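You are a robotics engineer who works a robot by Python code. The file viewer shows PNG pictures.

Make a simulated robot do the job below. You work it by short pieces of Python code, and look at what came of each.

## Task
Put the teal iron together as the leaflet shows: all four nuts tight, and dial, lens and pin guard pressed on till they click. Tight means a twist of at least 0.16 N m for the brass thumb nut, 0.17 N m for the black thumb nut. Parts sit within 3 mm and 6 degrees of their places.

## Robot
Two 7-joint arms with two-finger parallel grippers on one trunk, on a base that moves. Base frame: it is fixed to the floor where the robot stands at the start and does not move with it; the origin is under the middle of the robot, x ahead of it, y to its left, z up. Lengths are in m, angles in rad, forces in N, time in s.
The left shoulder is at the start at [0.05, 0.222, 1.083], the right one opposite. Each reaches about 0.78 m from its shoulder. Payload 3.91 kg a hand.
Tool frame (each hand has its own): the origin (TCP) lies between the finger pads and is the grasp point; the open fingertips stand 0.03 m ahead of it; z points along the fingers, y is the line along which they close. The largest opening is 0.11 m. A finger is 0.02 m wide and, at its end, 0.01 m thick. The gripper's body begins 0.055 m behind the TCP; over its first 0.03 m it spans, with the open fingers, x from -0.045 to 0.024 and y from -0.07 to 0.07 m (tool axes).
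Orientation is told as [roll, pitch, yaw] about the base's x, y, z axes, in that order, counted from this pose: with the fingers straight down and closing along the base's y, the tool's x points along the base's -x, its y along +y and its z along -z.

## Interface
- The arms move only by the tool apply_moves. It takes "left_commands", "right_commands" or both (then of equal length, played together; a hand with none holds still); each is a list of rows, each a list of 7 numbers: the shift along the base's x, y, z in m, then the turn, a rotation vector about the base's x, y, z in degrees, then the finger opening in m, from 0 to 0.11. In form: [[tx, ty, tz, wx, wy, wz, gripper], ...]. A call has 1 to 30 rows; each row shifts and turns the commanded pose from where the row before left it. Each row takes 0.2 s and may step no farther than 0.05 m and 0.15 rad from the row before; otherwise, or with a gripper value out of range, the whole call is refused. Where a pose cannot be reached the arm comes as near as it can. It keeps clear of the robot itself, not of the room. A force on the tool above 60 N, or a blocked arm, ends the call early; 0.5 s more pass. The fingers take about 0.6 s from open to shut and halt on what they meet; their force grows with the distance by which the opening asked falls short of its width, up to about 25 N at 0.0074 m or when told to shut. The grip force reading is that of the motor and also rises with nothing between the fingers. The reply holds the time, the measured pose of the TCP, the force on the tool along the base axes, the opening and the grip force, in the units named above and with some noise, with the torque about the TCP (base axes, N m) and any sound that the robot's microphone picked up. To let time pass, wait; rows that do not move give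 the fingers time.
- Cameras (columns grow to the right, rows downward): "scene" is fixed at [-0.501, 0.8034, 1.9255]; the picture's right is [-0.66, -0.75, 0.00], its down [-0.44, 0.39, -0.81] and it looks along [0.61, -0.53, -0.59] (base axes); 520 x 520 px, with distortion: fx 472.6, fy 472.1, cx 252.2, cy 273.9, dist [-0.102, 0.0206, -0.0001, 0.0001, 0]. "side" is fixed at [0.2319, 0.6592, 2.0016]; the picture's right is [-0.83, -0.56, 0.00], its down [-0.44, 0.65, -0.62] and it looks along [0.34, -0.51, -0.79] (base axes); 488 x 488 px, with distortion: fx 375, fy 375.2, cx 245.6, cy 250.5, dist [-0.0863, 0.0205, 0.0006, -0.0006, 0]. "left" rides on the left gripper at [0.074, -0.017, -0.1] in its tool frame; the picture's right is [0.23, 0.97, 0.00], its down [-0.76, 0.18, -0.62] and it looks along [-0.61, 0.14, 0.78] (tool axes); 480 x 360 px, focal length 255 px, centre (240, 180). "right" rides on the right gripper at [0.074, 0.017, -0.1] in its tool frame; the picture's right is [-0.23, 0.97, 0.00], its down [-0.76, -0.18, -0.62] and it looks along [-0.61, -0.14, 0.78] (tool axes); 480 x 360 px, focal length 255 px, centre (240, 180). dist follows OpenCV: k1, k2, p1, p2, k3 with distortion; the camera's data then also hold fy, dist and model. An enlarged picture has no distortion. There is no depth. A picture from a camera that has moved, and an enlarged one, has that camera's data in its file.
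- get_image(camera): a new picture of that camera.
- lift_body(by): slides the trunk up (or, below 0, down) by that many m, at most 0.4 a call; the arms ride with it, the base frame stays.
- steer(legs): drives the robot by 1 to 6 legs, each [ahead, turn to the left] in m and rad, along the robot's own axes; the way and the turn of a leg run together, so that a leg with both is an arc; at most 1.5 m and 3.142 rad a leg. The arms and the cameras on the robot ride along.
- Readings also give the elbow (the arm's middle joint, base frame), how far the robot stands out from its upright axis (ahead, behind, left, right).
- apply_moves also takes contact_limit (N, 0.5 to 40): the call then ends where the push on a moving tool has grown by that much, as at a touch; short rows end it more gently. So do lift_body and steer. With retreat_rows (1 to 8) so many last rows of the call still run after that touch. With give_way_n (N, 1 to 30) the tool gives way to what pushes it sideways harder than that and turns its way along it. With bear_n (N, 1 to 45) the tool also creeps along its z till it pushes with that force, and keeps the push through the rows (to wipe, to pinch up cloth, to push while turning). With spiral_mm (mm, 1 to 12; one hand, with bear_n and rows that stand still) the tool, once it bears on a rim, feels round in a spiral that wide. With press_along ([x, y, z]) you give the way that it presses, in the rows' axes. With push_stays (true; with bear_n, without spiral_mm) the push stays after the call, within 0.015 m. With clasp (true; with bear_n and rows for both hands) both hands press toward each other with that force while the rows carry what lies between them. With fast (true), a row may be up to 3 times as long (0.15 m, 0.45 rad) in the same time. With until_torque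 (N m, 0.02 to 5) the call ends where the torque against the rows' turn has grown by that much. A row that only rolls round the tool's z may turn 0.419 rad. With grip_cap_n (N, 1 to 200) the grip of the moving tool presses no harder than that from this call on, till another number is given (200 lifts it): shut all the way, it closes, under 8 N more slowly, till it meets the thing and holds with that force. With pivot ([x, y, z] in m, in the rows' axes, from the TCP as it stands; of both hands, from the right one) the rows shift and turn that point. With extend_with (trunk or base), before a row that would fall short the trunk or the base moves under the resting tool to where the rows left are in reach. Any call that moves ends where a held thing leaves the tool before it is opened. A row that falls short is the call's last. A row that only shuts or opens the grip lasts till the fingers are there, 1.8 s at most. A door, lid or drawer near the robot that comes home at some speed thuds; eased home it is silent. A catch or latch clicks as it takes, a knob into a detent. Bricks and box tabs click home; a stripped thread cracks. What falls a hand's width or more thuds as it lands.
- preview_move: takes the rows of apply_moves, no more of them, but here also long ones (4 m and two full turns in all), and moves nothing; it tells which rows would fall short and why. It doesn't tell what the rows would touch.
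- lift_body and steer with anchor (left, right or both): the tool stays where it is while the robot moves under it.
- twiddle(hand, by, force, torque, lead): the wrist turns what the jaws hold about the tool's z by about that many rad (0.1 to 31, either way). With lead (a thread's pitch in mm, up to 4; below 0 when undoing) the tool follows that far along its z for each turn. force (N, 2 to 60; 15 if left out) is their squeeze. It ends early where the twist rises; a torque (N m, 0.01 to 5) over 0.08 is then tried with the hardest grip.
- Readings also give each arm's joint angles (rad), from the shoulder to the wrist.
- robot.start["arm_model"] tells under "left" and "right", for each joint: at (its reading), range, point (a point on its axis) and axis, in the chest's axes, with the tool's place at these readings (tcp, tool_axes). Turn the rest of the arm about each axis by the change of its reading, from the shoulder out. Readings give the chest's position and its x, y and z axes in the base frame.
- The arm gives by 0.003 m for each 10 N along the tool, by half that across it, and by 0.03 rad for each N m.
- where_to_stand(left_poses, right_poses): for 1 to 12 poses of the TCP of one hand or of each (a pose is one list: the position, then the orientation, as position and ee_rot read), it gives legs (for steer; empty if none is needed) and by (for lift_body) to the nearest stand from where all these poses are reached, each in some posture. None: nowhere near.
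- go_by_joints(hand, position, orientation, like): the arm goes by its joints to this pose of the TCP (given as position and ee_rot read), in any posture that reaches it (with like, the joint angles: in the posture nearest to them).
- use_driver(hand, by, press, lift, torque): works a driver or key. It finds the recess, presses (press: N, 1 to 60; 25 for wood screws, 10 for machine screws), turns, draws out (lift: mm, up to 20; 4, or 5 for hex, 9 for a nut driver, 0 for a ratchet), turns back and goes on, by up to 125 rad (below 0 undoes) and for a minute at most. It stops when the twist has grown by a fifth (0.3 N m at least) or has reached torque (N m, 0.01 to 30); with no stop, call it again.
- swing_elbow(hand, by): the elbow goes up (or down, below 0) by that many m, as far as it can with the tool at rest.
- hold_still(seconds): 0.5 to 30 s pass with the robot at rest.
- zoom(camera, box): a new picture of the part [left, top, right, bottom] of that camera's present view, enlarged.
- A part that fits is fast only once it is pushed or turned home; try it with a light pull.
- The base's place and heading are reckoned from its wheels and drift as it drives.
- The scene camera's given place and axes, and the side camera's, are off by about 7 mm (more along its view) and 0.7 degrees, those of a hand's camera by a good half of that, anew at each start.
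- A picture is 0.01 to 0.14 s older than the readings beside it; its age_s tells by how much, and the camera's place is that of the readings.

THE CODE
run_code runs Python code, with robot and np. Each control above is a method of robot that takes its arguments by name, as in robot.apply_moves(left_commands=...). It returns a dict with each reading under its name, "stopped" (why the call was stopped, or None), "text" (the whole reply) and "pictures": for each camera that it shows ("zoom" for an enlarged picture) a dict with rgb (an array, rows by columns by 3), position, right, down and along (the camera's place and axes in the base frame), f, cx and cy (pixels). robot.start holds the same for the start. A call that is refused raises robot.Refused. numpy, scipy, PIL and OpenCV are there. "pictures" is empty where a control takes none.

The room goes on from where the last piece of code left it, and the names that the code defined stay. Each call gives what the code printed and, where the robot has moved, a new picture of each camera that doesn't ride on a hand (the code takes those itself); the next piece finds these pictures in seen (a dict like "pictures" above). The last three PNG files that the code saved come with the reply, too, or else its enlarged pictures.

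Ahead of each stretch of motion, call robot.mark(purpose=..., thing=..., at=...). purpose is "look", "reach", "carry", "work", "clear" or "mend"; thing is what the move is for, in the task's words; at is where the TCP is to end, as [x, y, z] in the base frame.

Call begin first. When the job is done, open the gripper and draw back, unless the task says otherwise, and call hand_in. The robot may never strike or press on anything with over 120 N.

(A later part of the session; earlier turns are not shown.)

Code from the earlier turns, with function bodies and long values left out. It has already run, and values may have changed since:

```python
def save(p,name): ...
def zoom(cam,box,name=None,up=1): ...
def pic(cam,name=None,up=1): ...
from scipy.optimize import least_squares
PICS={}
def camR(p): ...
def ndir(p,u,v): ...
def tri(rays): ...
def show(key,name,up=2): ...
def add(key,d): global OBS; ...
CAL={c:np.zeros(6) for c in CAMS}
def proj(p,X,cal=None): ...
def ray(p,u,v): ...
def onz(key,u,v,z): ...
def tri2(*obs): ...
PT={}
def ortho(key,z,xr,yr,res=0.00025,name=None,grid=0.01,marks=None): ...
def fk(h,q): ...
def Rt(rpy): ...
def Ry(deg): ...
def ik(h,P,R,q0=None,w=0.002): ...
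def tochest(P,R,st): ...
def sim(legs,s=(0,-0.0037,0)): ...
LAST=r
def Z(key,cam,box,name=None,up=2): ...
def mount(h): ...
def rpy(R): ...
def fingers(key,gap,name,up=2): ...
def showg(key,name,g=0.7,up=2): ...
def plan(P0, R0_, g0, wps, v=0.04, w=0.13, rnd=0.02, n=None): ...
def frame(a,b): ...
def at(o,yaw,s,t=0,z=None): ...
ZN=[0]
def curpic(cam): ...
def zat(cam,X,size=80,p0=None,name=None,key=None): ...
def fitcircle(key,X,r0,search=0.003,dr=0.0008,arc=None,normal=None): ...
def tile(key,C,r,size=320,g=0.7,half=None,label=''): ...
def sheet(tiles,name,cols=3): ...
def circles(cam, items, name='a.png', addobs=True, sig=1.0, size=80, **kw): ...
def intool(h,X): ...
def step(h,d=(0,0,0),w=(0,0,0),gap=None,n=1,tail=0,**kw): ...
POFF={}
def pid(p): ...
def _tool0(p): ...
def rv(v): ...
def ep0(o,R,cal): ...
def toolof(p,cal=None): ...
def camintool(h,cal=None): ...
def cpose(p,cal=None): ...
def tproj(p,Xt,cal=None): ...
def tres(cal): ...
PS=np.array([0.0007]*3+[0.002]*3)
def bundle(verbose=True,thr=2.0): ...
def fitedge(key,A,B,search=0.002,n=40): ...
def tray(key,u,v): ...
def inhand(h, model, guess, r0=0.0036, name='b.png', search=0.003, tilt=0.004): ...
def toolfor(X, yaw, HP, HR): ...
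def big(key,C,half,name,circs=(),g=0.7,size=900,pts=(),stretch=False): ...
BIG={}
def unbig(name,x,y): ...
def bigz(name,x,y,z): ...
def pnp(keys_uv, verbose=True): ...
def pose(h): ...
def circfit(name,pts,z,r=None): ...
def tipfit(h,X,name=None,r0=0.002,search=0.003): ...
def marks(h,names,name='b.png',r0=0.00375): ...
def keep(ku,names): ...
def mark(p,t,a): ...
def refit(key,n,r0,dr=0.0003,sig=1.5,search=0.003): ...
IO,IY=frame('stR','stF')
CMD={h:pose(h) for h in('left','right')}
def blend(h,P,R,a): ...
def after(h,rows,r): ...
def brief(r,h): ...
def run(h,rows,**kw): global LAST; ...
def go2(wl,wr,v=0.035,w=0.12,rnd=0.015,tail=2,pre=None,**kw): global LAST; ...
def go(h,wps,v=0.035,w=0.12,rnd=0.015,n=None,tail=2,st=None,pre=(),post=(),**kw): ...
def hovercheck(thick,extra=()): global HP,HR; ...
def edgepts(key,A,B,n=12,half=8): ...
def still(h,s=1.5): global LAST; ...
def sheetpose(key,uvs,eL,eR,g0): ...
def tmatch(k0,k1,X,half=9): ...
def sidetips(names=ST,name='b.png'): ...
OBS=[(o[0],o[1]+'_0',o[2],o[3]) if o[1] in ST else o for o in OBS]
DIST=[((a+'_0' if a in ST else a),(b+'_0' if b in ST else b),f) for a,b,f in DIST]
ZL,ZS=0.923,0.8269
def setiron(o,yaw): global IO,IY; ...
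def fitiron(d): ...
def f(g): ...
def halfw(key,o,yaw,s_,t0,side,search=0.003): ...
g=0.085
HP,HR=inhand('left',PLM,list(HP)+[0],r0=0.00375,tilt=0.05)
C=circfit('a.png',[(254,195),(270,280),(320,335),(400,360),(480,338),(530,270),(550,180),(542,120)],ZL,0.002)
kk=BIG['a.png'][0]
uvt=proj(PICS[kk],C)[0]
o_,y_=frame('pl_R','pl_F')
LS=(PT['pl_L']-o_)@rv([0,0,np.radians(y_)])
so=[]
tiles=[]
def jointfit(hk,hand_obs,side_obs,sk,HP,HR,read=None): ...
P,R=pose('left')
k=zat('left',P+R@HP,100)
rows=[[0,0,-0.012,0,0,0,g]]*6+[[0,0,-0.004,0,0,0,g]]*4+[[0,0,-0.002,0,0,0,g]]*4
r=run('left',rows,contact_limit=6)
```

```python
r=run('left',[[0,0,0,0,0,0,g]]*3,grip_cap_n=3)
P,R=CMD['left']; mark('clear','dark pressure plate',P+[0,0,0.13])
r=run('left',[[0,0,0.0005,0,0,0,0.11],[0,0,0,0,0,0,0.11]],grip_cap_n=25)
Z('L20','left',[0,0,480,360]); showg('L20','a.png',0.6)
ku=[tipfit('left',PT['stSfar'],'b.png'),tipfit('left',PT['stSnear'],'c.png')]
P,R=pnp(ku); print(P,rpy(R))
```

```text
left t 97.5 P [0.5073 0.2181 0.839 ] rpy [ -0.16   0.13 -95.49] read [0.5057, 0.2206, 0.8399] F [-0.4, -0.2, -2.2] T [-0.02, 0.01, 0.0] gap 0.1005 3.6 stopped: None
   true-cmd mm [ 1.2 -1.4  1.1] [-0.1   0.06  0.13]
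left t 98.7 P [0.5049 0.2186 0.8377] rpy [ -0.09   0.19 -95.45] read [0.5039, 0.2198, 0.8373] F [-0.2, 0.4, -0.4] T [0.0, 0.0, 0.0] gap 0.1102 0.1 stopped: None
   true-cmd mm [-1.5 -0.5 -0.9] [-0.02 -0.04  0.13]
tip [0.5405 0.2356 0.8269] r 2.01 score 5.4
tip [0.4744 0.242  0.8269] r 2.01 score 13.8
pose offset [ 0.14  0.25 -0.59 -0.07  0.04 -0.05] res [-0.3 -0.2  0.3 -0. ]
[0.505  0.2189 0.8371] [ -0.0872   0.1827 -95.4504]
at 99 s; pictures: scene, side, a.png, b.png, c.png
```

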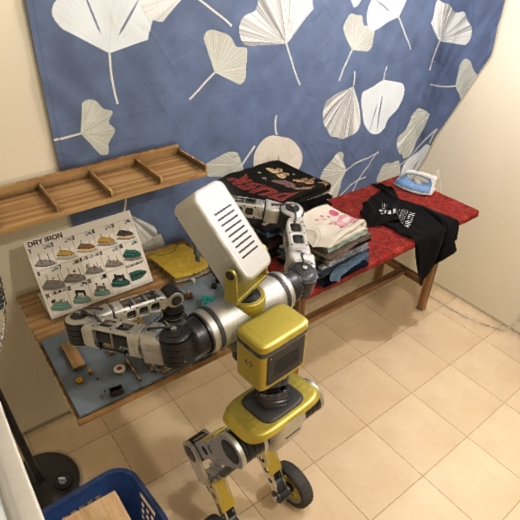

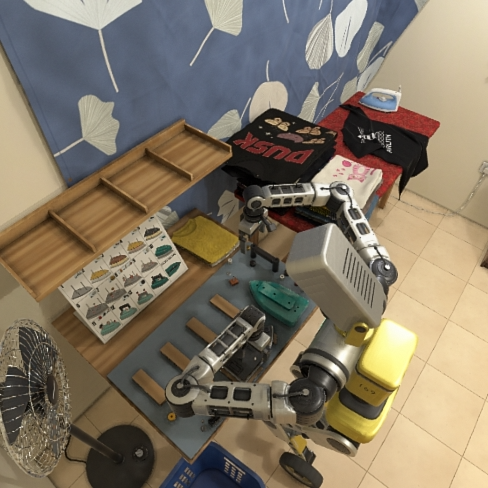

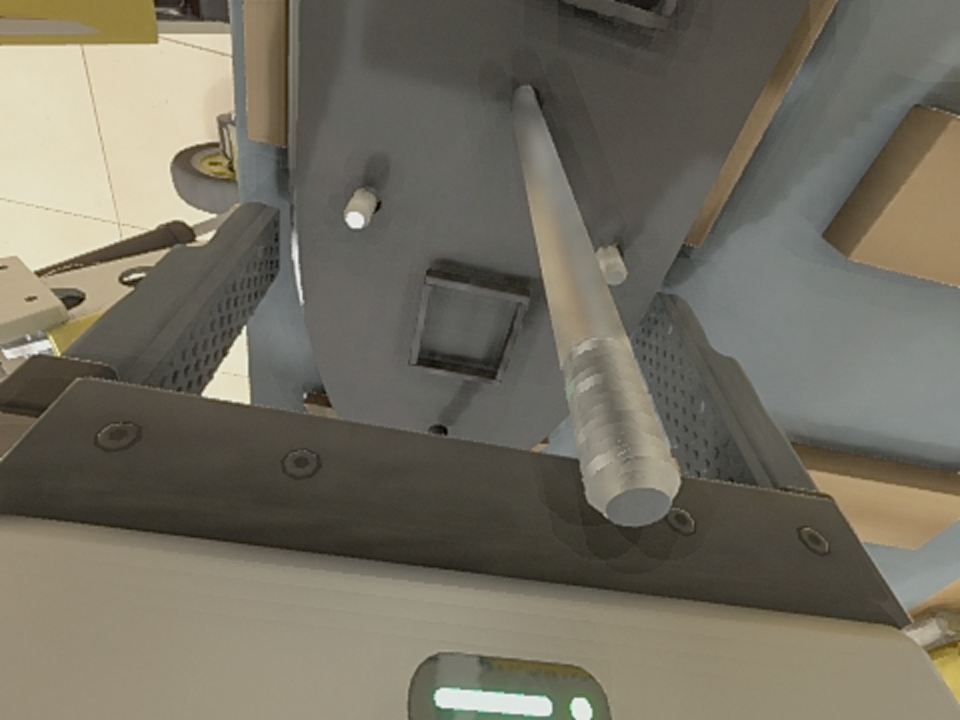

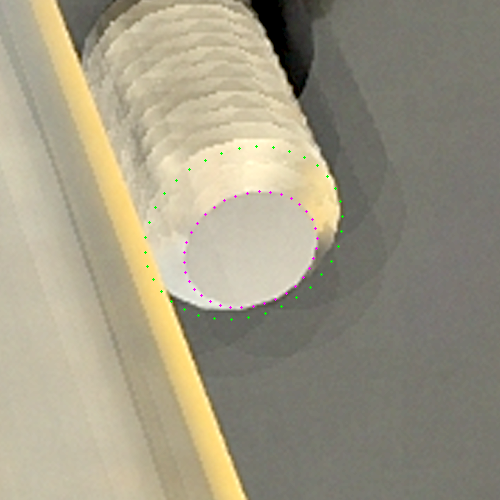

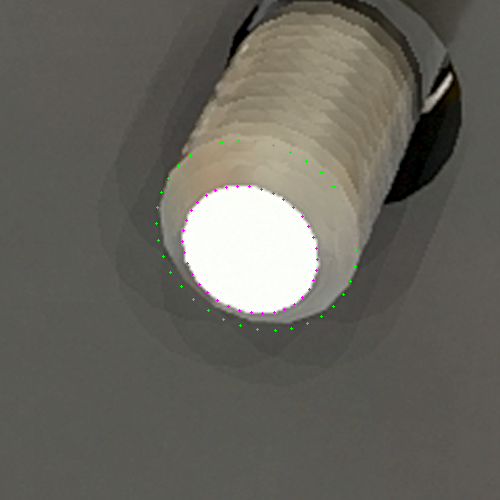

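```python
for u,v in[(78,380),(833,497),(905,622),(0,515)]:
    o,d=tray('Lf0',u/2,v/2); print((o+d*(0.024-o[0])/d[0])*1000)
print(PT['w1'],PT['w2'],PT['nut1'],PT['nut2'])
blend('left',P,R,0.7); P,R=CMD['left']
Rl=Ry(-78); Gl=np.array([PT['w1'][0],PT['w1'][1],0.856])+Rl@[0.003,0,0]
Rr=Ry(130); Gr=np.array([PT['w2'][0],PT['w2'][1],0.87])
mark('reach','washers',[Gl[0],Gl[1],0.822])
wl=[(P+[0,0,0.13],R,0.11),([0.50,0.32,0.975],Ry(-90),0.08),(Gl+[0,-0.02,0.06],Rl,0.028),(Gl,Rl,0.028)]
wr=[([0.72,-0.045,0.955],Ry(65),0.06),(Gr+[0,0,0.03],Ry(125),0.028),(Gr,Rr,0.028)]
r=go2(wl,wr,tail=3,w=0.135)
Z('L21','left',[0,0,480,360]); showg('L21','a.png'); Z('R3','right',[0,0,480,360]); showg('R3','b.png')
```

```text
[ 24.     -53.946  -56.9004]
[ 24.      53.6012 -55.7287]
[ 24.      52.1875 -74.857 ]
[ 24.     -50.2129 -75.6304]
[0.4904 0.5074 0.7935] [ 0.7574 -0.0048  0.7916] [0.5906 0.5362 0.8032] [ 0.7662 -0.1513  0.8006]
left t 103.3 P [0.4883 0.5101 0.856 ] rpy [  0.03  -0.21 -77.97] read [0.4868, 0.5112, 0.8551] F [0.4, -0.5, 0.4] T [0.03, -0.01, 0.0] gap 0.0281 0.0 stopped: None
   true-cmd mm [-1.5 -0.2 -0. ] [-0.2  -0.07  0.03]
right t 103.3 P [ 0.7552 -0.0033  0.8701] rpy [ -0.18   0.23 129.84] read [0.7578, -0.0045, 0.8692] F [0.2, 0.4, 0.4] T [-0.03, -0.01, -0.01] gap 0.0286 0.0 stopped: None
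   true-cmd mm [-2.2  1.5  0.1] [-0.06 -0.28 -0.16]
at 103 s; pictures: scene, side, a.png, b.png
```

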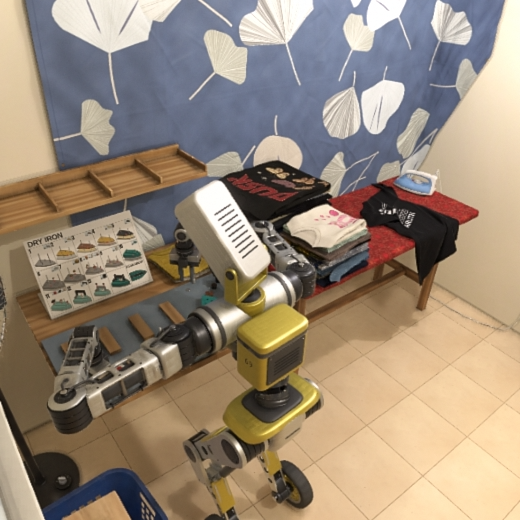

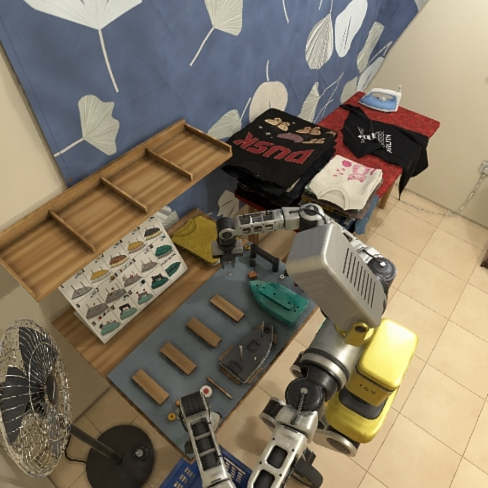

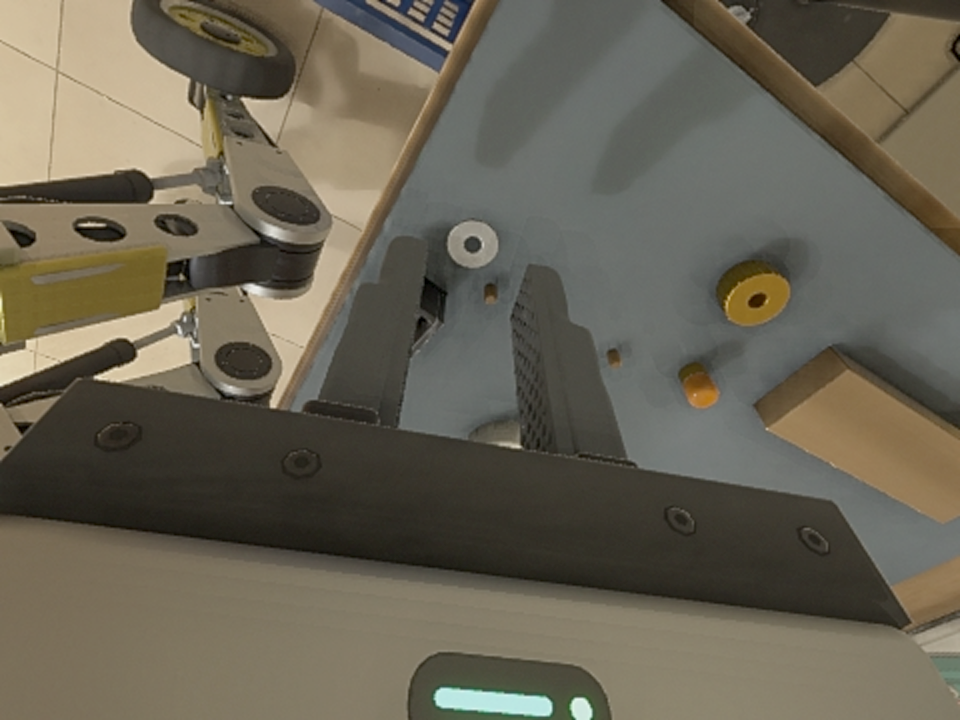

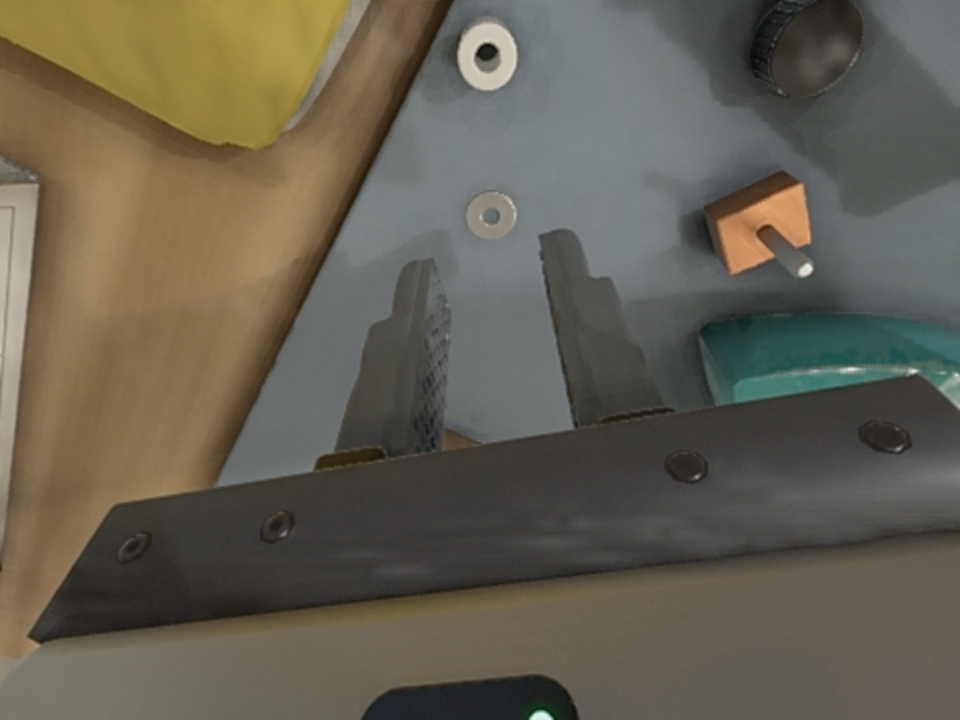

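```python
m=circles('left',[('w1',None,0.009),('nut1',None,0.011)],'a.png',sig=1.5,search=0.004)
m=circles('right',[('w2',None,0.009),('sp1',None,0.008),('th_top',None,0.0021)],'b.png',sig=1.5,search=0.004)
bundle()
for n in['w1','w2','nut1','nut2','sp1','sp2','th_top','stR2','stSfar2','stSnear2']: print(n,PT[n])
for h,n in(('left','w1'),('right','w2')): print(h,pose(h)[0],intool(h,PT[n])*1000)
Z('s1','side',[212,315,292,395],'c.png')
```

```text
w1 [0.4902 0.5061 0.7935] d mm [-0.2  -1.26] dia 17.99 score 11.0 z107
nut1 [0.5904 0.5349 0.8032] d mm [-0.23 -1.34] dia 21.97 score 8.0 z108
w2 [ 0.7539 -0.0012  0.7916] d mm [-3.48  3.59] dia 18.23 score 9.5 z109
sp1 [ 0.7796 -0.0479  0.8094] d mm [-3.43  2.89] dia 16.14 score 11.6 z110
th_top [0.7143 0.0212 0.8319] d mm [-0.84  1.44] dia 2.40 score 4.5 z111
scene [-0.89 -4.15 -1.15  6.6  20.33 -1.69] sd [3.11 3.09 1.58 1.78 1.93 1.59]
side [-1.42  2.11  0.02  6.89  0.87  3.73] sd [2.3  2.16 1.29 1.64 1.83 1.65]
left [ 2.42  1.72 -5.18 -3.38  2.62 -5.07] sd [0.22 0.34 0.73 1.53 1.28 1.16]
right [-4.19  2.26 -0.6  -4.68  1.9   5.09] sd [0.23 0.36 0.74 1.83 1.46 1.22]
T0 [-1.4948  3.3368 -1.8882] TP [  9.5361  30.0586   1.1034  23.8001 -64.8823  25.2653  46.0502] tool res 2.8
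side [] rms 0.60  []
scene [] rms 0.69  []
left [0.36  0.185 1.222] rms 0.60 [-0.4 -0.3 -0.2  0.5  1.2 -0.2] []
right [ 0.319 -0.071  1.214] rms 0.91 [ 0.4  0.2  0.2  0.8  0.8 -0.1] [('r1', 'w2', 2.5)]
left [0.57  0.319 1.222] rms 0.64 [ 0.1 -0.4  0.1 -1.  -0.8  1.2] []
right [0.524 0.062 1.214] rms 0.61 [ 0.5  0.   0.1 -1.  -2.2 -0.4] []
left [0.61  0.242 0.985] rms 0.29 [-0.4  0.5  0.3 -0.3 -0.1 -0.4] []
left [0.612 0.248 0.932] rms 0.47 [ 0.4  0.2 -0.5  0.3 -0.6  0.2] []
left [0.611 0.245 0.931] rms 0.09 [-0.1 -0.   0.6  0.4  0.1 -0.5] []
left [0.495 0.302 0.932] rms 0.27 [ 0.7  0.2  0.1 -0.5 -1.  -0.3] []
left [0.497 0.307 1.055] rms 0.26 [-0.2 -0.2 -0.1 -0.1  0.5 -0.7] []
left [0.496 0.302 1.047] rms 0.23 [-0.4 -0.  -0.6  0.8  1.6  0. ] []
left [0.496 0.302 0.933] rms 0.33 [-0.4 -0.5  0.1 -0.7 -2.7 -0.8] []
left [0.597 0.117 0.956] rms 0.26 [-1.   0.4  0.4  0.2 -0.  -0.3] []
right [ 0.616 -0.058  1.09 ] rms 1.29 [ 0.4 -0.1 -0.6  0.6  0.1 -0.4] [('z54', 'th_top', 2.2)]
left [0.632 0.362 0.96 ] rms 0.22 [-0.7  0.2 -0.4  0.1  0.5 -0. ] []
left [0.456 0.579 0.956] rms 0.12 [ 0.2  0.7 -0.   0.3 -0.2  0.3] []
right [ 0.789 -0.071  0.971] rms 0.98 [ 0.8 -1.4  0.5 -0.7 -0.1  0.3] []
w1 [0.4902 0.5074 0.7948]
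w2 [ 0.7554 -0.0041  0.7945]
nut1 [0.5903 0.5362 0.8045]
nut2 [ 0.7642 -0.1498  0.8036]
sp1 [ 0.7809 -0.0501  0.8122]
sp2 [ 0.5679 -0.0955  0.8116]
th_top [0.7147 0.02   0.8323]
stR2 [0.5101 0.2709 0.9242]
stSfar2 [0.54   0.2366 0.8282]
stSnear2 [0.4743 0.2431 0.8282]
left [0.4885 0.5108 0.856 ] [-3.3803  0.9213 61.2182]
right [ 0.756  -0.0047  0.8705] [-1.2168  0.2448 75.9913]
at 103 s; pictures: a.png, b.png, c.png
```

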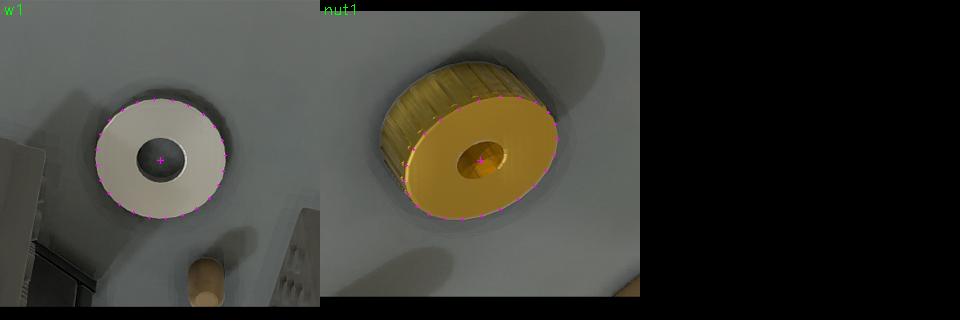

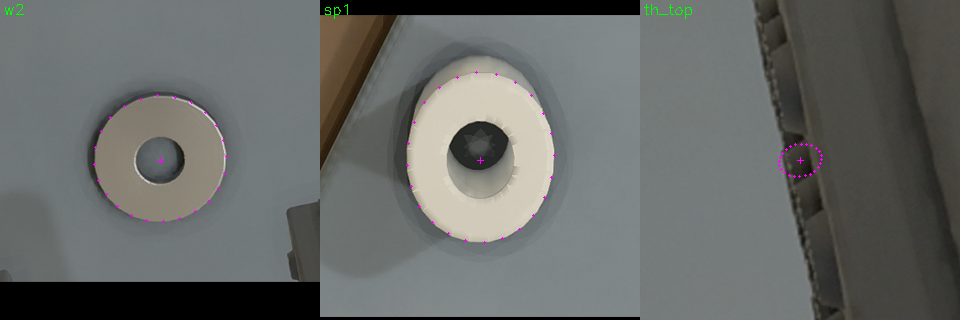

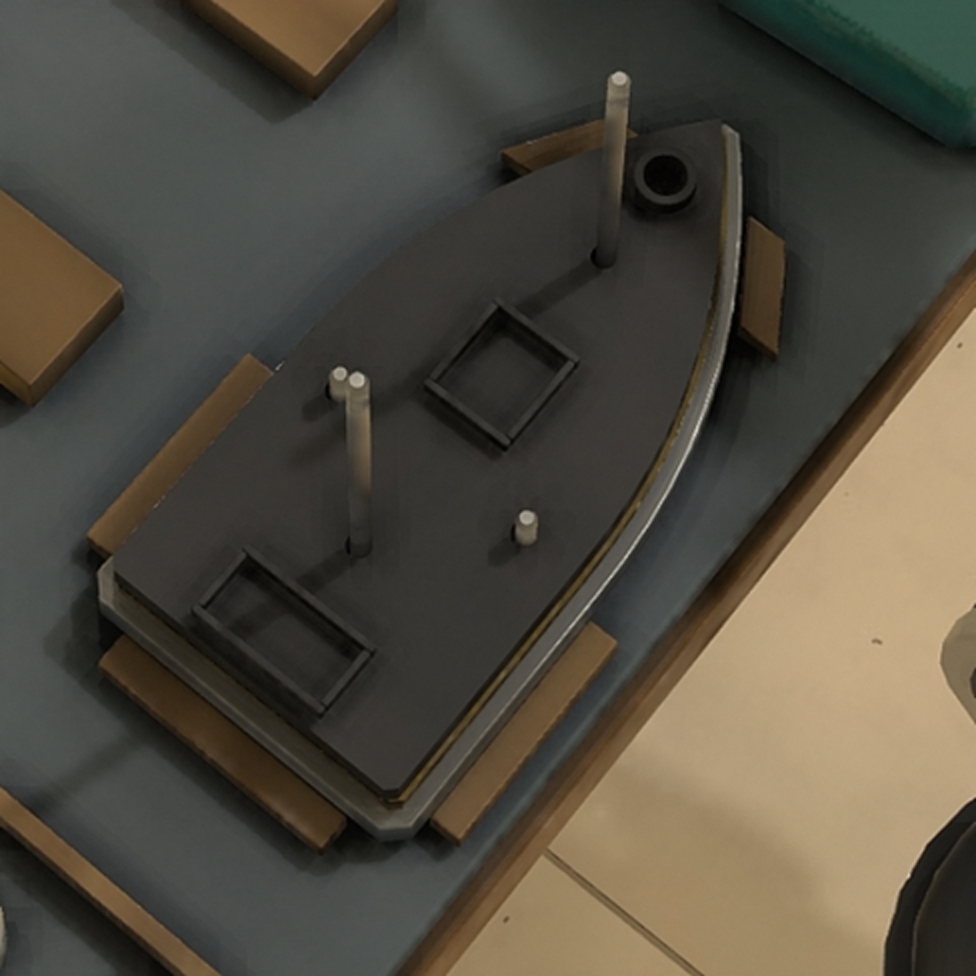

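```python
OBS=[o for o in OBS if o[0]!='z111']
Z('s2','side',[210,225,300,315],'a.png'); Z('s3','scene',[165,240,255,330],'b.png')
print(onz('R3',804,268,0.832),onz('R3',765,228,0.807))
print(LAST['text'])
```

```text
[ 0.6689 -0.0461  0.832 ] [ 0.6714 -0.047   0.807 ]
time_s: 103.3
left_position: [0.4868, 0.5112, 0.8551]
left_ee_rot: [0.001, -0.002, -1.36]
left_force: [0.4, -0.5, 0.4]
left_mean force: [0.35, -0.21, 0.09]
left_torque: [0.03, -0.01, 0.0]
left_finger_gap: 0.0281
left_grasp_force: 0.0
left_joint angles: [1.374, 1.723, -1.548, 2.307, 1.478, -1.422, -0.747]
left_elbow: [0.2449, 0.6597, 1.089]
right_position: [0.7578, -0.0045, 0.8692]
right_ee_rot: [0.0, 0.003, 2.269]
right_force: [0.2, 0.4, 0.4]
right_mean force: [-0.08, 0.02, -0.48]
right_torque: [-0.03, -0.01, -0.01]
right_finger_gap: 0.0286
right_grasp_force: 0.0
right_joint angles: [1.545, 0.396, -1.614, 1.168, 1.566, -1.511, -1.518]
right_elbow: [0.5345, -0.1858, 1.0755]
left joints allow a turn about the tool's z of: [2.269, -3.665]
right joints allow a turn about the tool's z of: [4.538, -1.396]
trunk travel left (down, up): [-0.325, 0.157]
robot x, y, heading: [0.209, 0.1394, -0.02]
stands out: [0.611, 0.293, 0.581, 0.383]
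chest position: [0.207, 0.1392, 1.0844]
chest axes: [[0.9998, -0.0213, 0.0], [0.0213, 0.9998, 0.0], [0.0, 0.0, 1.0]]
at 103 s; pictures: a.png, b.png
```

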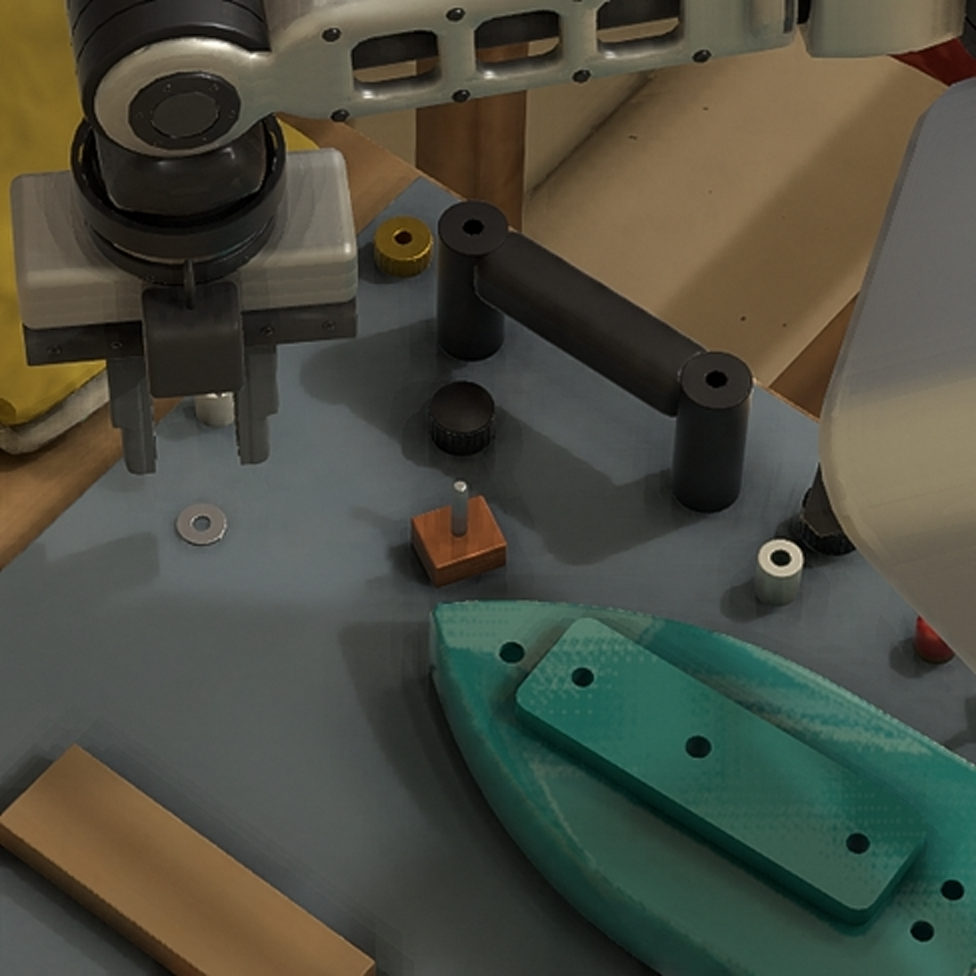

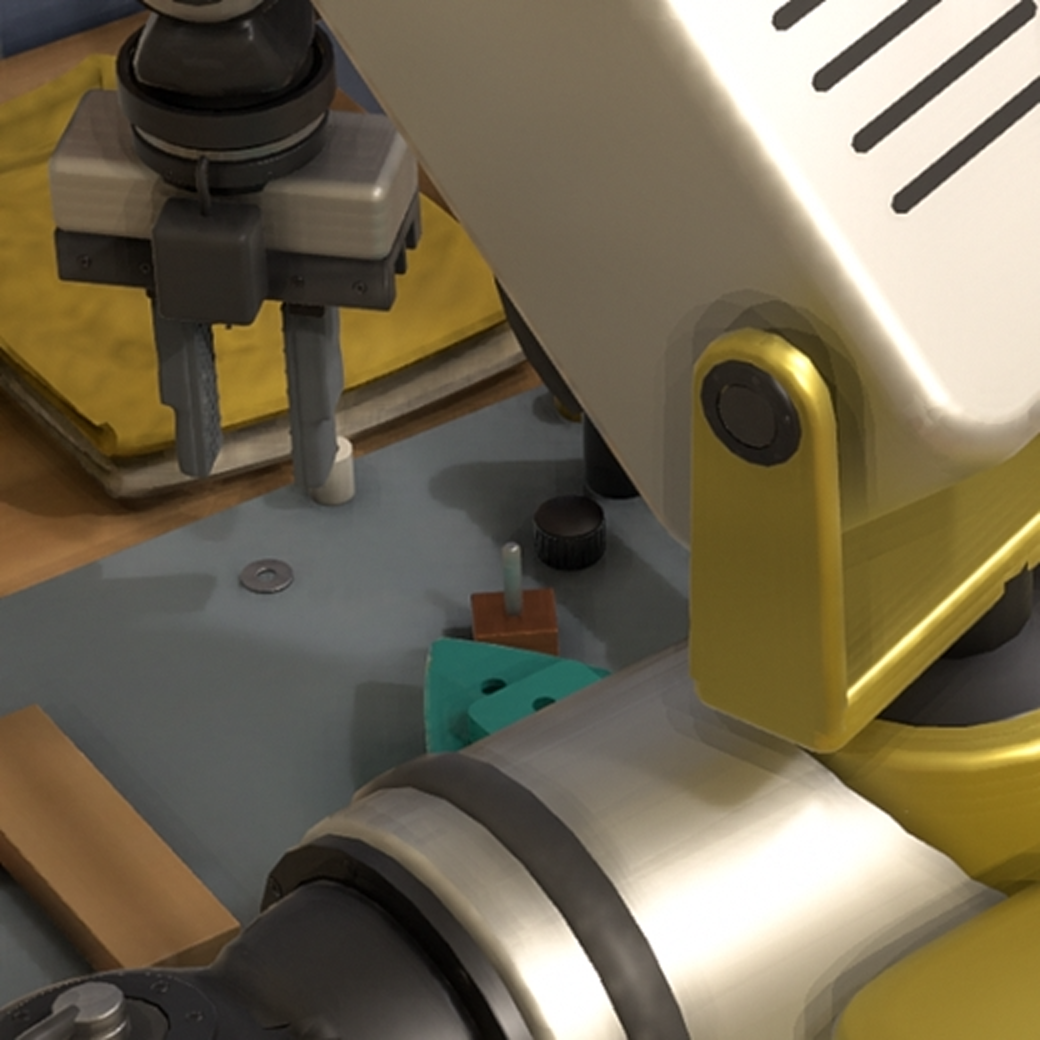

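```python
DIST.append(('stR_0','stR_0',lambda a,b:[(a[2]-0.9232)/0.0002]))
add('R3',dict(th2=(804,268))); add('s2',dict(th2=(461,486),nut2=(403,237),h_far=(472,227),h_near=(716,378),sp2=(780,557),w2=(202,523),cv_L=(511,652),cv_F=(581,677),cv_D=(697,747),cv_R=(857,843),cv_P1=(922,931),cv_P2=(952,889))); add('s3',dict(th2=(512,548),w2=(266,575)))
for k in('s2','s3','R3'): ZN[0]+=1; kk='z%d'%ZN[0]; PICS[kk]=PICS[k]; OBS=[(kk,)+o[1:] if o[0]==k else o for o in OBS]
bundle()
for n in['w1','w2','nut1','nut2','sp1','sp2','th2','stR2','stSfar2','stSnear2']: print(n,PT[n])
for h,n in(('left','w1'),('right','w2')): print(h,pose(h)[0],CMD[h][0],intool(h,PT[n])*1000)
```

```text
scene [-1.41 -2.69 -0.64  7.24 20.46 -1.75] sd [3.02 2.83 1.52 1.66 1.88 1.56]
side [-1.14  2.24  0.68  6.76  0.42  3.89] sd [2.22 2.01 1.14 1.55 1.79 1.6 ]
left [ 2.36  1.39 -4.36 -3.63  2.92 -5.45] sd [0.22 0.28 0.42 1.52 1.29 1.14]
right [-4.15  1.92  0.24 -5.35  1.75  4.73] sd [0.23 0.3  0.43 1.78 1.45 1.21]
T0 [-1.7386  3.2054 -1.6754] TP [  9.5048  30.2295   0.8471  23.6446 -64.1351  25.2111  45.9486] tool res 2.1
side [] rms 0.60  []
scene [] rms 0.58  []
left [0.36  0.185 1.222] rms 0.67 [-0.4 -0.3 -0.3  0.1  0.9 -0.3] []
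right [ 0.319 -0.071  1.214] rms 0.87 [0.4 0.3 0.2 0.8 0.5 0.1] []
left [0.57  0.319 1.222] rms 0.64 [-0.  -0.4  0.2 -1.2 -0.5  1. ] []
right [0.524 0.062 1.214] rms 0.58 [ 0.5  0.   0.1 -0.9 -1.8  0. ] []
left [0.61  0.242 0.985] rms 0.29 [-0.5  0.4  0.4 -0.4  0.  -0.5] []
left [0.612 0.248 0.932] rms 0.48 [ 0.4  0.1 -0.5  0.2 -0.6  0.1] []
left [0.611 0.245 0.931] rms 0.10 [-0.2 -0.1  0.7  0.4  0.1 -0.6] []
left [0.495 0.302 0.932] rms 0.31 [ 0.8  0.3  0.1 -0.5 -1.2 -0.2] []
left [0.497 0.307 1.055] rms 0.27 [-0.1 -0.1 -0.1  0.   0.3 -0.5] []
left [0.496 0.302 1.047] rms 0.27 [-0.3  0.  -0.5  0.9  1.5  0.2] []
left [0.496 0.302 0.933] rms 0.32 [-0.3 -0.4  0.  -0.9 -3.  -0.6] []
left [0.597 0.117 0.956] rms 0.29 [-1.   0.3  0.4  0.1 -0.1 -0.2] []
right [ 0.616 -0.058  1.09 ] rms 0.54 [ 0.2  0.1 -0.3  0.2  0.1 -0.6] []
left [0.632 0.362 0.96 ] rms 0.22 [-0.8  0.1 -0.4  0.1  0.6 -0. ] []
left [0.456 0.579 0.956] rms 0.13 [ 0.2  0.8 -0.1  0.3 -0.1  0.3] []
right [ 0.789 -0.071  0.971] rms 0.35 [ 1.6 -1.8 -1.  -0.6 -0.5  0.4] []
w1 [0.4903 0.5073 0.7938]
w2 [ 0.7562 -0.0043  0.7932]
nut1 [0.5904 0.5361 0.8036]
nut2 [ 0.7644 -0.1499  0.8031]
sp1 [ 0.7816 -0.0503  0.811 ]
sp2 [ 0.5684 -0.0958  0.8108]
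th2 [ 0.6718 -0.0465  0.8321]
stR2 [0.5102 0.2707 0.9233]
stSfar2 [0.5402 0.2364 0.8273]
stSnear2 [0.4745 0.2429 0.8273]
left [0.4885 0.5109 0.8559] [0.4894 0.5102 0.856 ] [-3.7014  0.9792 62.1163]
right [ 0.7568 -0.0051  0.8691] [ 0.7568 -0.0044  0.87  ] [-1.3142  0.2005 75.8444]
at 103 s; pictures: none, as the robot has not moved
```

```python
ZL,ZS=0.9233,0.8273
fitiron({n:PT[n+'2'] for n in ['stR','stSfar','stSnear']}); setiron(IO,-95.5)
for h in('left','right'): blend(h,*pose(h),0.5)
Gl=np.array([PT['w1'][0],PT['w1'][1],0.8255])+Rl@[0.003,0,0]; Gr=np.array([PT['w2'][0],PT['w2'][1],0.8252])
r=go2([(Gl+[0,0,0.02],Rl,0.028),(Gl,)],[(Gr+[0,0,0.02],Rr,0.028),(Gr,)],v=0.014,tail=1)
for h in('left','right'):
    r=run(h,[[0,0,-0.001,0,0,0,0.028]]*7,contact_limit=2.5)
Z('L22','left',[160,80,320,200]); showg('L22','a.png'); Z('R4','right',[160,80,320,200]); showg('R4','b.png')
```

```text
iron [  0.5103   0.2706 -95.5795] res [ 0.09 -0.09 -0.06  0.09 -0.03 -0.  ]
left t 104.6 P [0.4895 0.5113 0.8262] rpy [ -0.06  -0.17 -77.95] read [0.4883, 0.5117, 0.8258] F [0.2, 0.0, -0.8] T [-0.03, -0.01, -0.03] gap 0.0281 0.0 stopped: None
   true-cmd mm [-0.2  1.1  0.7] [-0.18  0.03  0.05]
right t 104.6 P [ 0.7578 -0.0041  0.8265] rpy [  0.04  -0.34 129.83] read [0.76, -0.0033, 0.826] F [0.4, 0.4, 0.1] T [0.0, 0.0, -0.01] gap 0.0286 0.0 stopped: None
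   true-cmd mm [1.6 0.2 1.3] [ 0.23  0.25 -0.17]
left t 106.6 P [0.4903 0.5088 0.8236] rpy [ -0.    -0.18 -77.92] read [0.4883, 0.5103, 0.8223] F [-0.3, -0.6, 0.1] T [0.02, 0.01, 0.01] gap 0.0281 0.0 stopped: stopped in row 7 (left hand): the force on the tool changed by as much as was asked; the commanded pose now lies on the row's line, as far along as the tool got
right t 108.6 P [ 0.7584 -0.0031  0.8218] rpy [  0.06  -0.28 129.96] read [0.7601, -0.0036, 0.8227] F [-0.6, -0.6, 0.7] T [0.02, 0.0, 0.0] gap 0.0286 0.0 stopped: stopped in row 7 (right hand): the force on the tool changed by as much as was asked; the commanded pose now lies on the row's line, as far along as the tool got
at 109 s; pictures: scene, side, a.png, b.png
```

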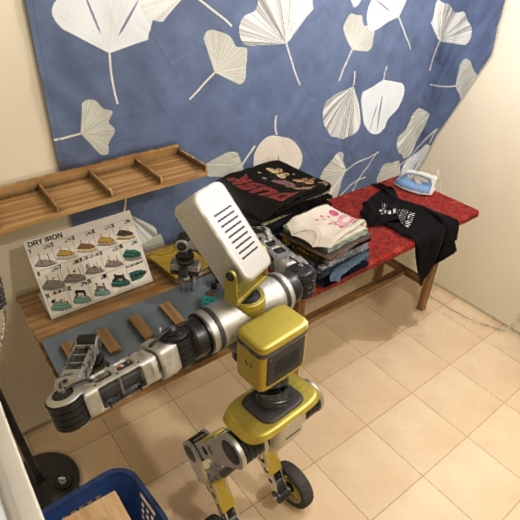

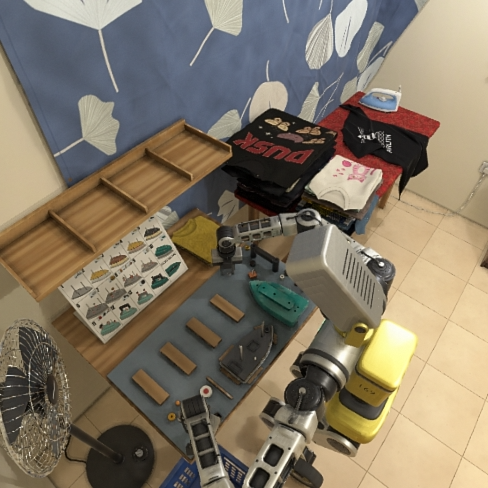

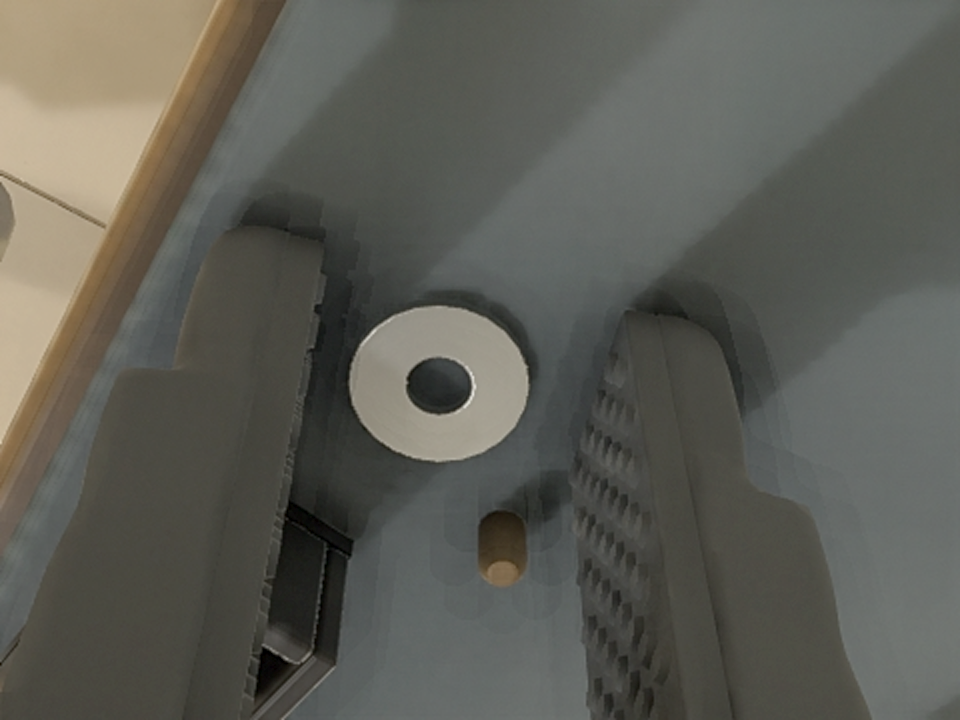

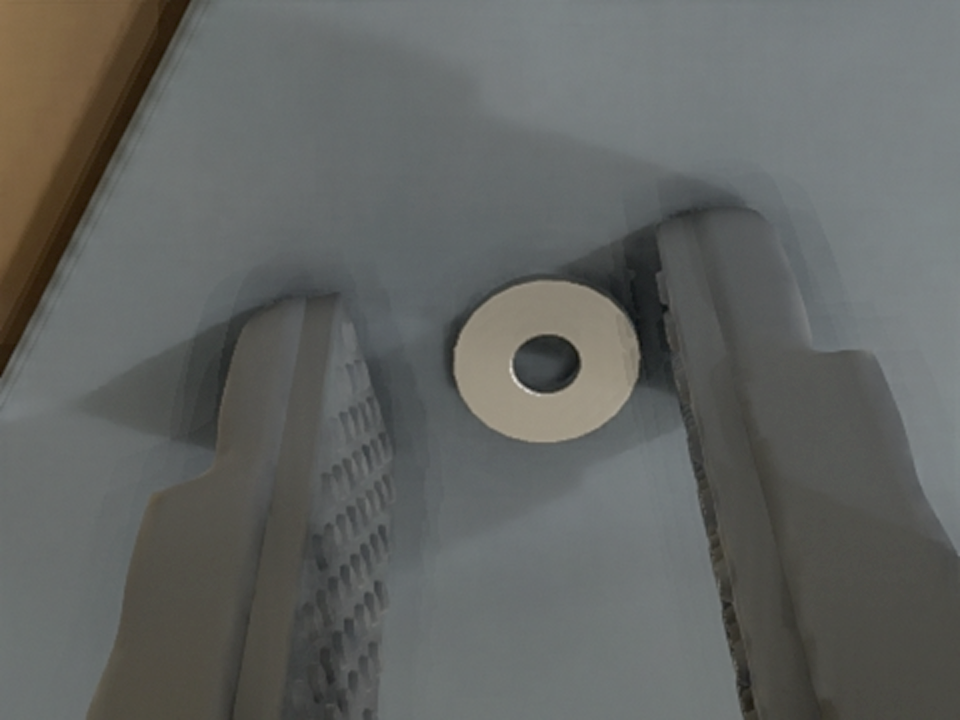

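```python
def ringtool(h,guess,r0,name=None,search=0.004,dr=0.0006,rtrue=None,arc=None,size=80):
    # circle of known radius, level, near tool point guess -> centre in the tool frame (depth from its size if rtrue)
    p0=curpic(h); P,R=toolof(p0); X=P+R@np.array(guess); k=zat(h,X,size,p0)
    C,r_,s=fitcircle(k,X,r0,search=search,dr=dr,arc=arc); o,_=cpose(PICS[k]); Ct=(C-P)@R
    if name: big(k,C,max(1.7*r0,0.008),name,[(C,r_)],size=500)
    if rtrue: C2=o+(C-o)*rtrue/r_; print(h,'by size',np.round((C2-P)@R*1000,2))
    print(h,'tool',np.round(Ct*1000,2),'dia %.2f score %.1f'%(r_*2000,s)); return Ct,k,C
cl,_,_=ringtool('left',(-0.003,0,0.0285),0.009,'a.png',rtrue=0.009)
cr,_,_=ringtool('right',(0,0.002,0.0285),0.009,'b.png',rtrue=0.009)
```

```text
left by size [-2.35 -0.94 28.95]
left tool [-2.08 -0.99 28.5 ] dia 17.94 score 11.8
right by size [-1.91  2.36 29.08]
right tool [-1.58  2.4  28.51] dia 17.92 score 9.9
at 109 s; pictures: a.png, b.png
```

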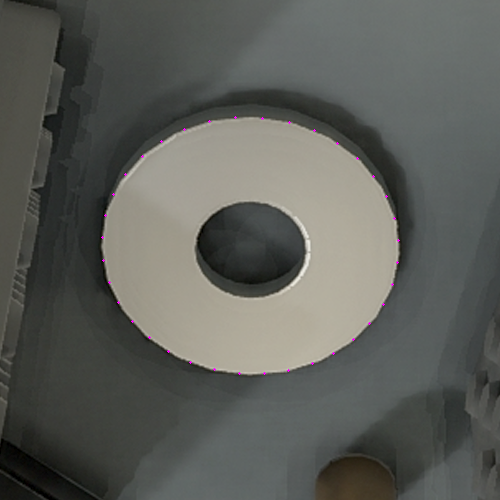

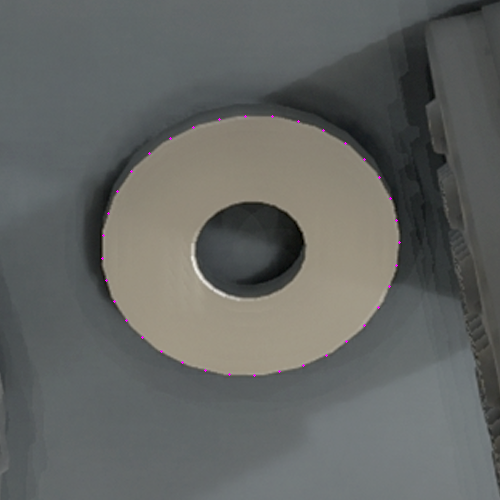

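```python
def run2(rl,rr,**kw):
    global LAST
    rl=[[float(x) for x in q] for q in rl]; rr=[[float(x) for x in q] for q in rr]
    r=robot.apply_moves(left_commands=rl,right_commands=rr,**kw); LAST=r
    for h,rows in(('left',rl),('right',rr)): brief(r,h); after(h,rows,r)
    return r
dl=CMD['left'][1]@[0,-0.0009,0]; dr_=CMD['right'][1]@[-0.001,0.0023,0]
z6=[0]*6
r=run2([[dl[0],dl[1],0,0,0,0,0.028],[0,0,-0.0005,0,0,0,0.028],z6+[0.006],z6+[0.006]],[[dr_[0],dr_[1],0,0,0,0,0.028],[0,0,-0.0005,0,0,0,0.028],z6+[0.006],z6+[0.006]],grip_cap_n=12)
Z('L22','left',[160,80,320,200]); showg('L22','a.png'); Z('R4','right',[160,80,320,200]); showg('R4','b.png')
```

```text
left t 110.4 P [0.4888 0.5093 0.8227] rpy [ -0.05  -0.26 -77.93] read [0.4876, 0.5096, 0.8221] F [-0.4, -0.5, -0.6] T [-0.02, 0.0, -0.02] gap 0.0159 12.2 stopped: None
   true-cmd mm [-0.6  0.6 -0.4] [-0.09  0.03 -0.  ]
right t 110.4 P [ 0.756  -0.0034  0.8228] rpy [ -0.03  -0.03 129.77] read [0.7562, -0.0033, 0.8212] F [0.0, -0.2, 2.4] T [-0.02, -0.01, -0.03] gap 0.0163 10.4 stopped: None
   true-cmd mm [0.  0.4 1.4] [-0.13 -0.23 -0.19]
at 110 s; pictures: scene, side, a.png, b.png
```

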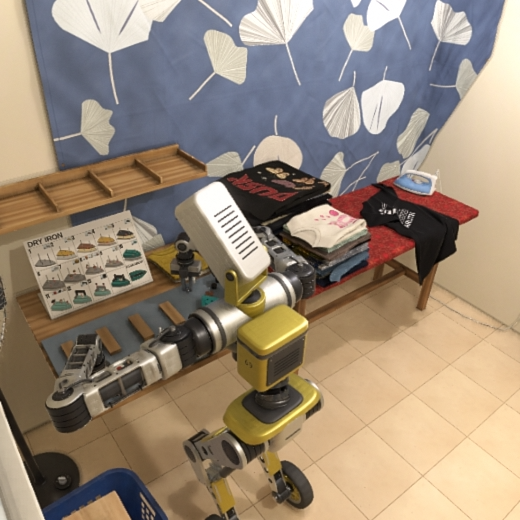

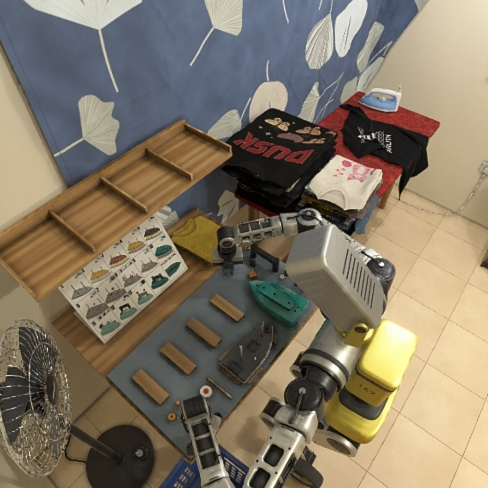

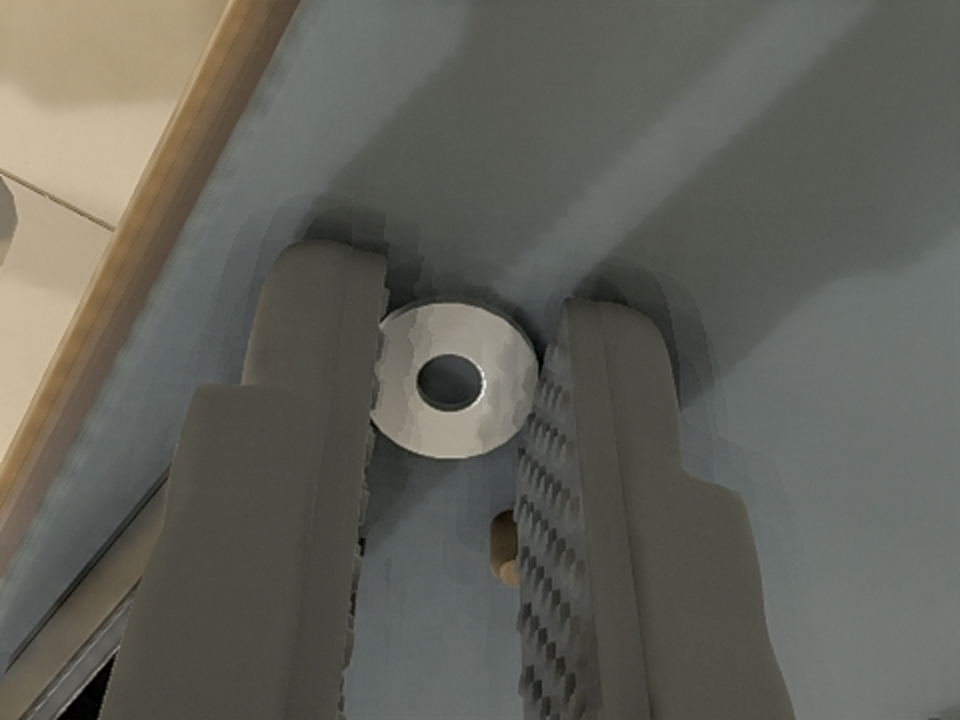

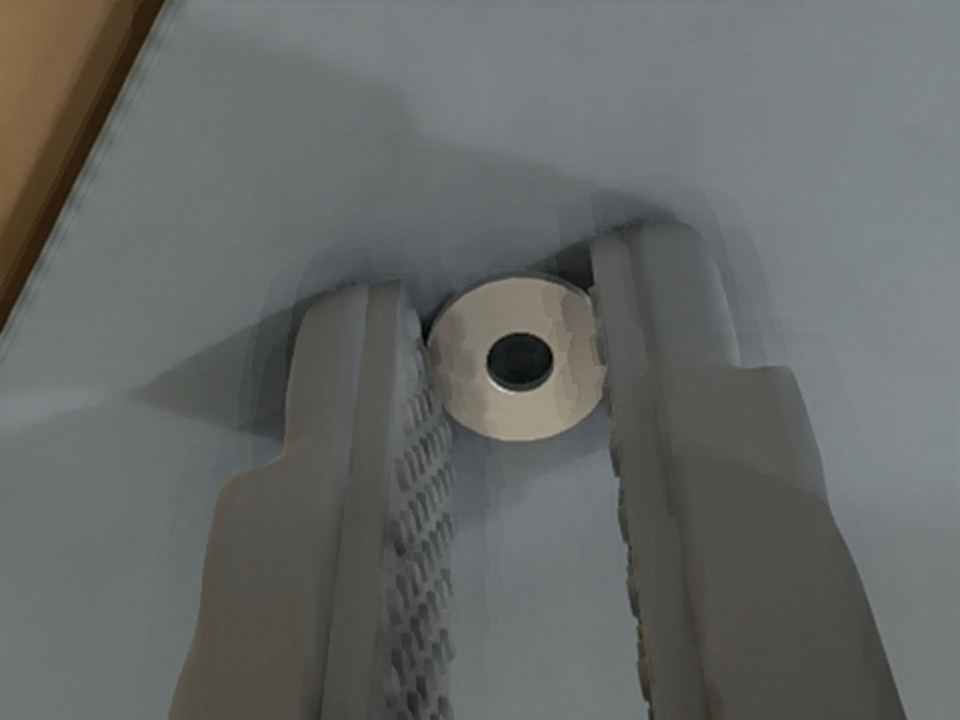

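```python
Pl,Rl=CMD['left']; Pr,Rr=CMD['right']
Rt_=Ry(-31); Wl=np.array([-0.0022,0,0.0288]); T=PT['stSfar']+[0,0,0.0055]-Rt_@Wl; print(T)
mark('carry','washers',[T[0],T[1],0.851])
wl=[(Pl+[0,0,0.06],Rl),([0.525,0.36,0.965],Ry(-48)),([T[0]+0.003,T[1]+0.008,0.965],Rt_),(T+[0,0,0.05],Rt_),(T,Rt_)]
wr=[(Pr+[0,0,0.05],Rr),([0.66,-0.02,0.95],Ry(165))]
r=go2(wl,wr,tail=3,v=0.03,rnd=0.01)
Z('L23','left',[0,0,480,360]); showg('L23','c.png')
cl,kl,Cl=ringtool('left',(-0.002,0,0.0288),0.009,'a.png',rtrue=0.009)
cr,_,_=ringtool('right',(-0.001,0,0.0288),0.009,'b.png',rtrue=0.009)
```

```text
[0.5383 0.2377 0.8616]
left t 114.7 P [0.5397 0.2387 0.8611] rpy [  0.22   0.03 -31.19] read [0.5392, 0.2407, 0.8619] F [-0.6, 0.2, -0.6] T [0.0, -0.03, 0.0] gap 0.0158 12.2 stopped: None
   true-cmd mm [ 1.4  1.  -0.5] [ 0.21 -0.09 -0.19]
right t 114.7 P [ 0.6584 -0.021   0.9492] rpy [  0.04  -0.08 164.72] read [0.6608, -0.0211, 0.9497] F [0.3, 0.9, -0.1] T [-0.04, 0.05, -0.01] gap 0.0163 10.1 stopped: None
   true-cmd mm [-1.6 -1.  -0.8] [-0.02  0.09 -0.28]
left by size [ 1.17 -0.58 24.43]
left tool [-1.36 -0.08 28.8 ] dia 18.61 score 6.1
right by size [-1.73 -0.14 30.13]
right tool [-0.97 -0.   28.8 ] dia 17.82 score 6.5
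at 115 s; pictures: scene, side, c.png, a.png, b.png
```

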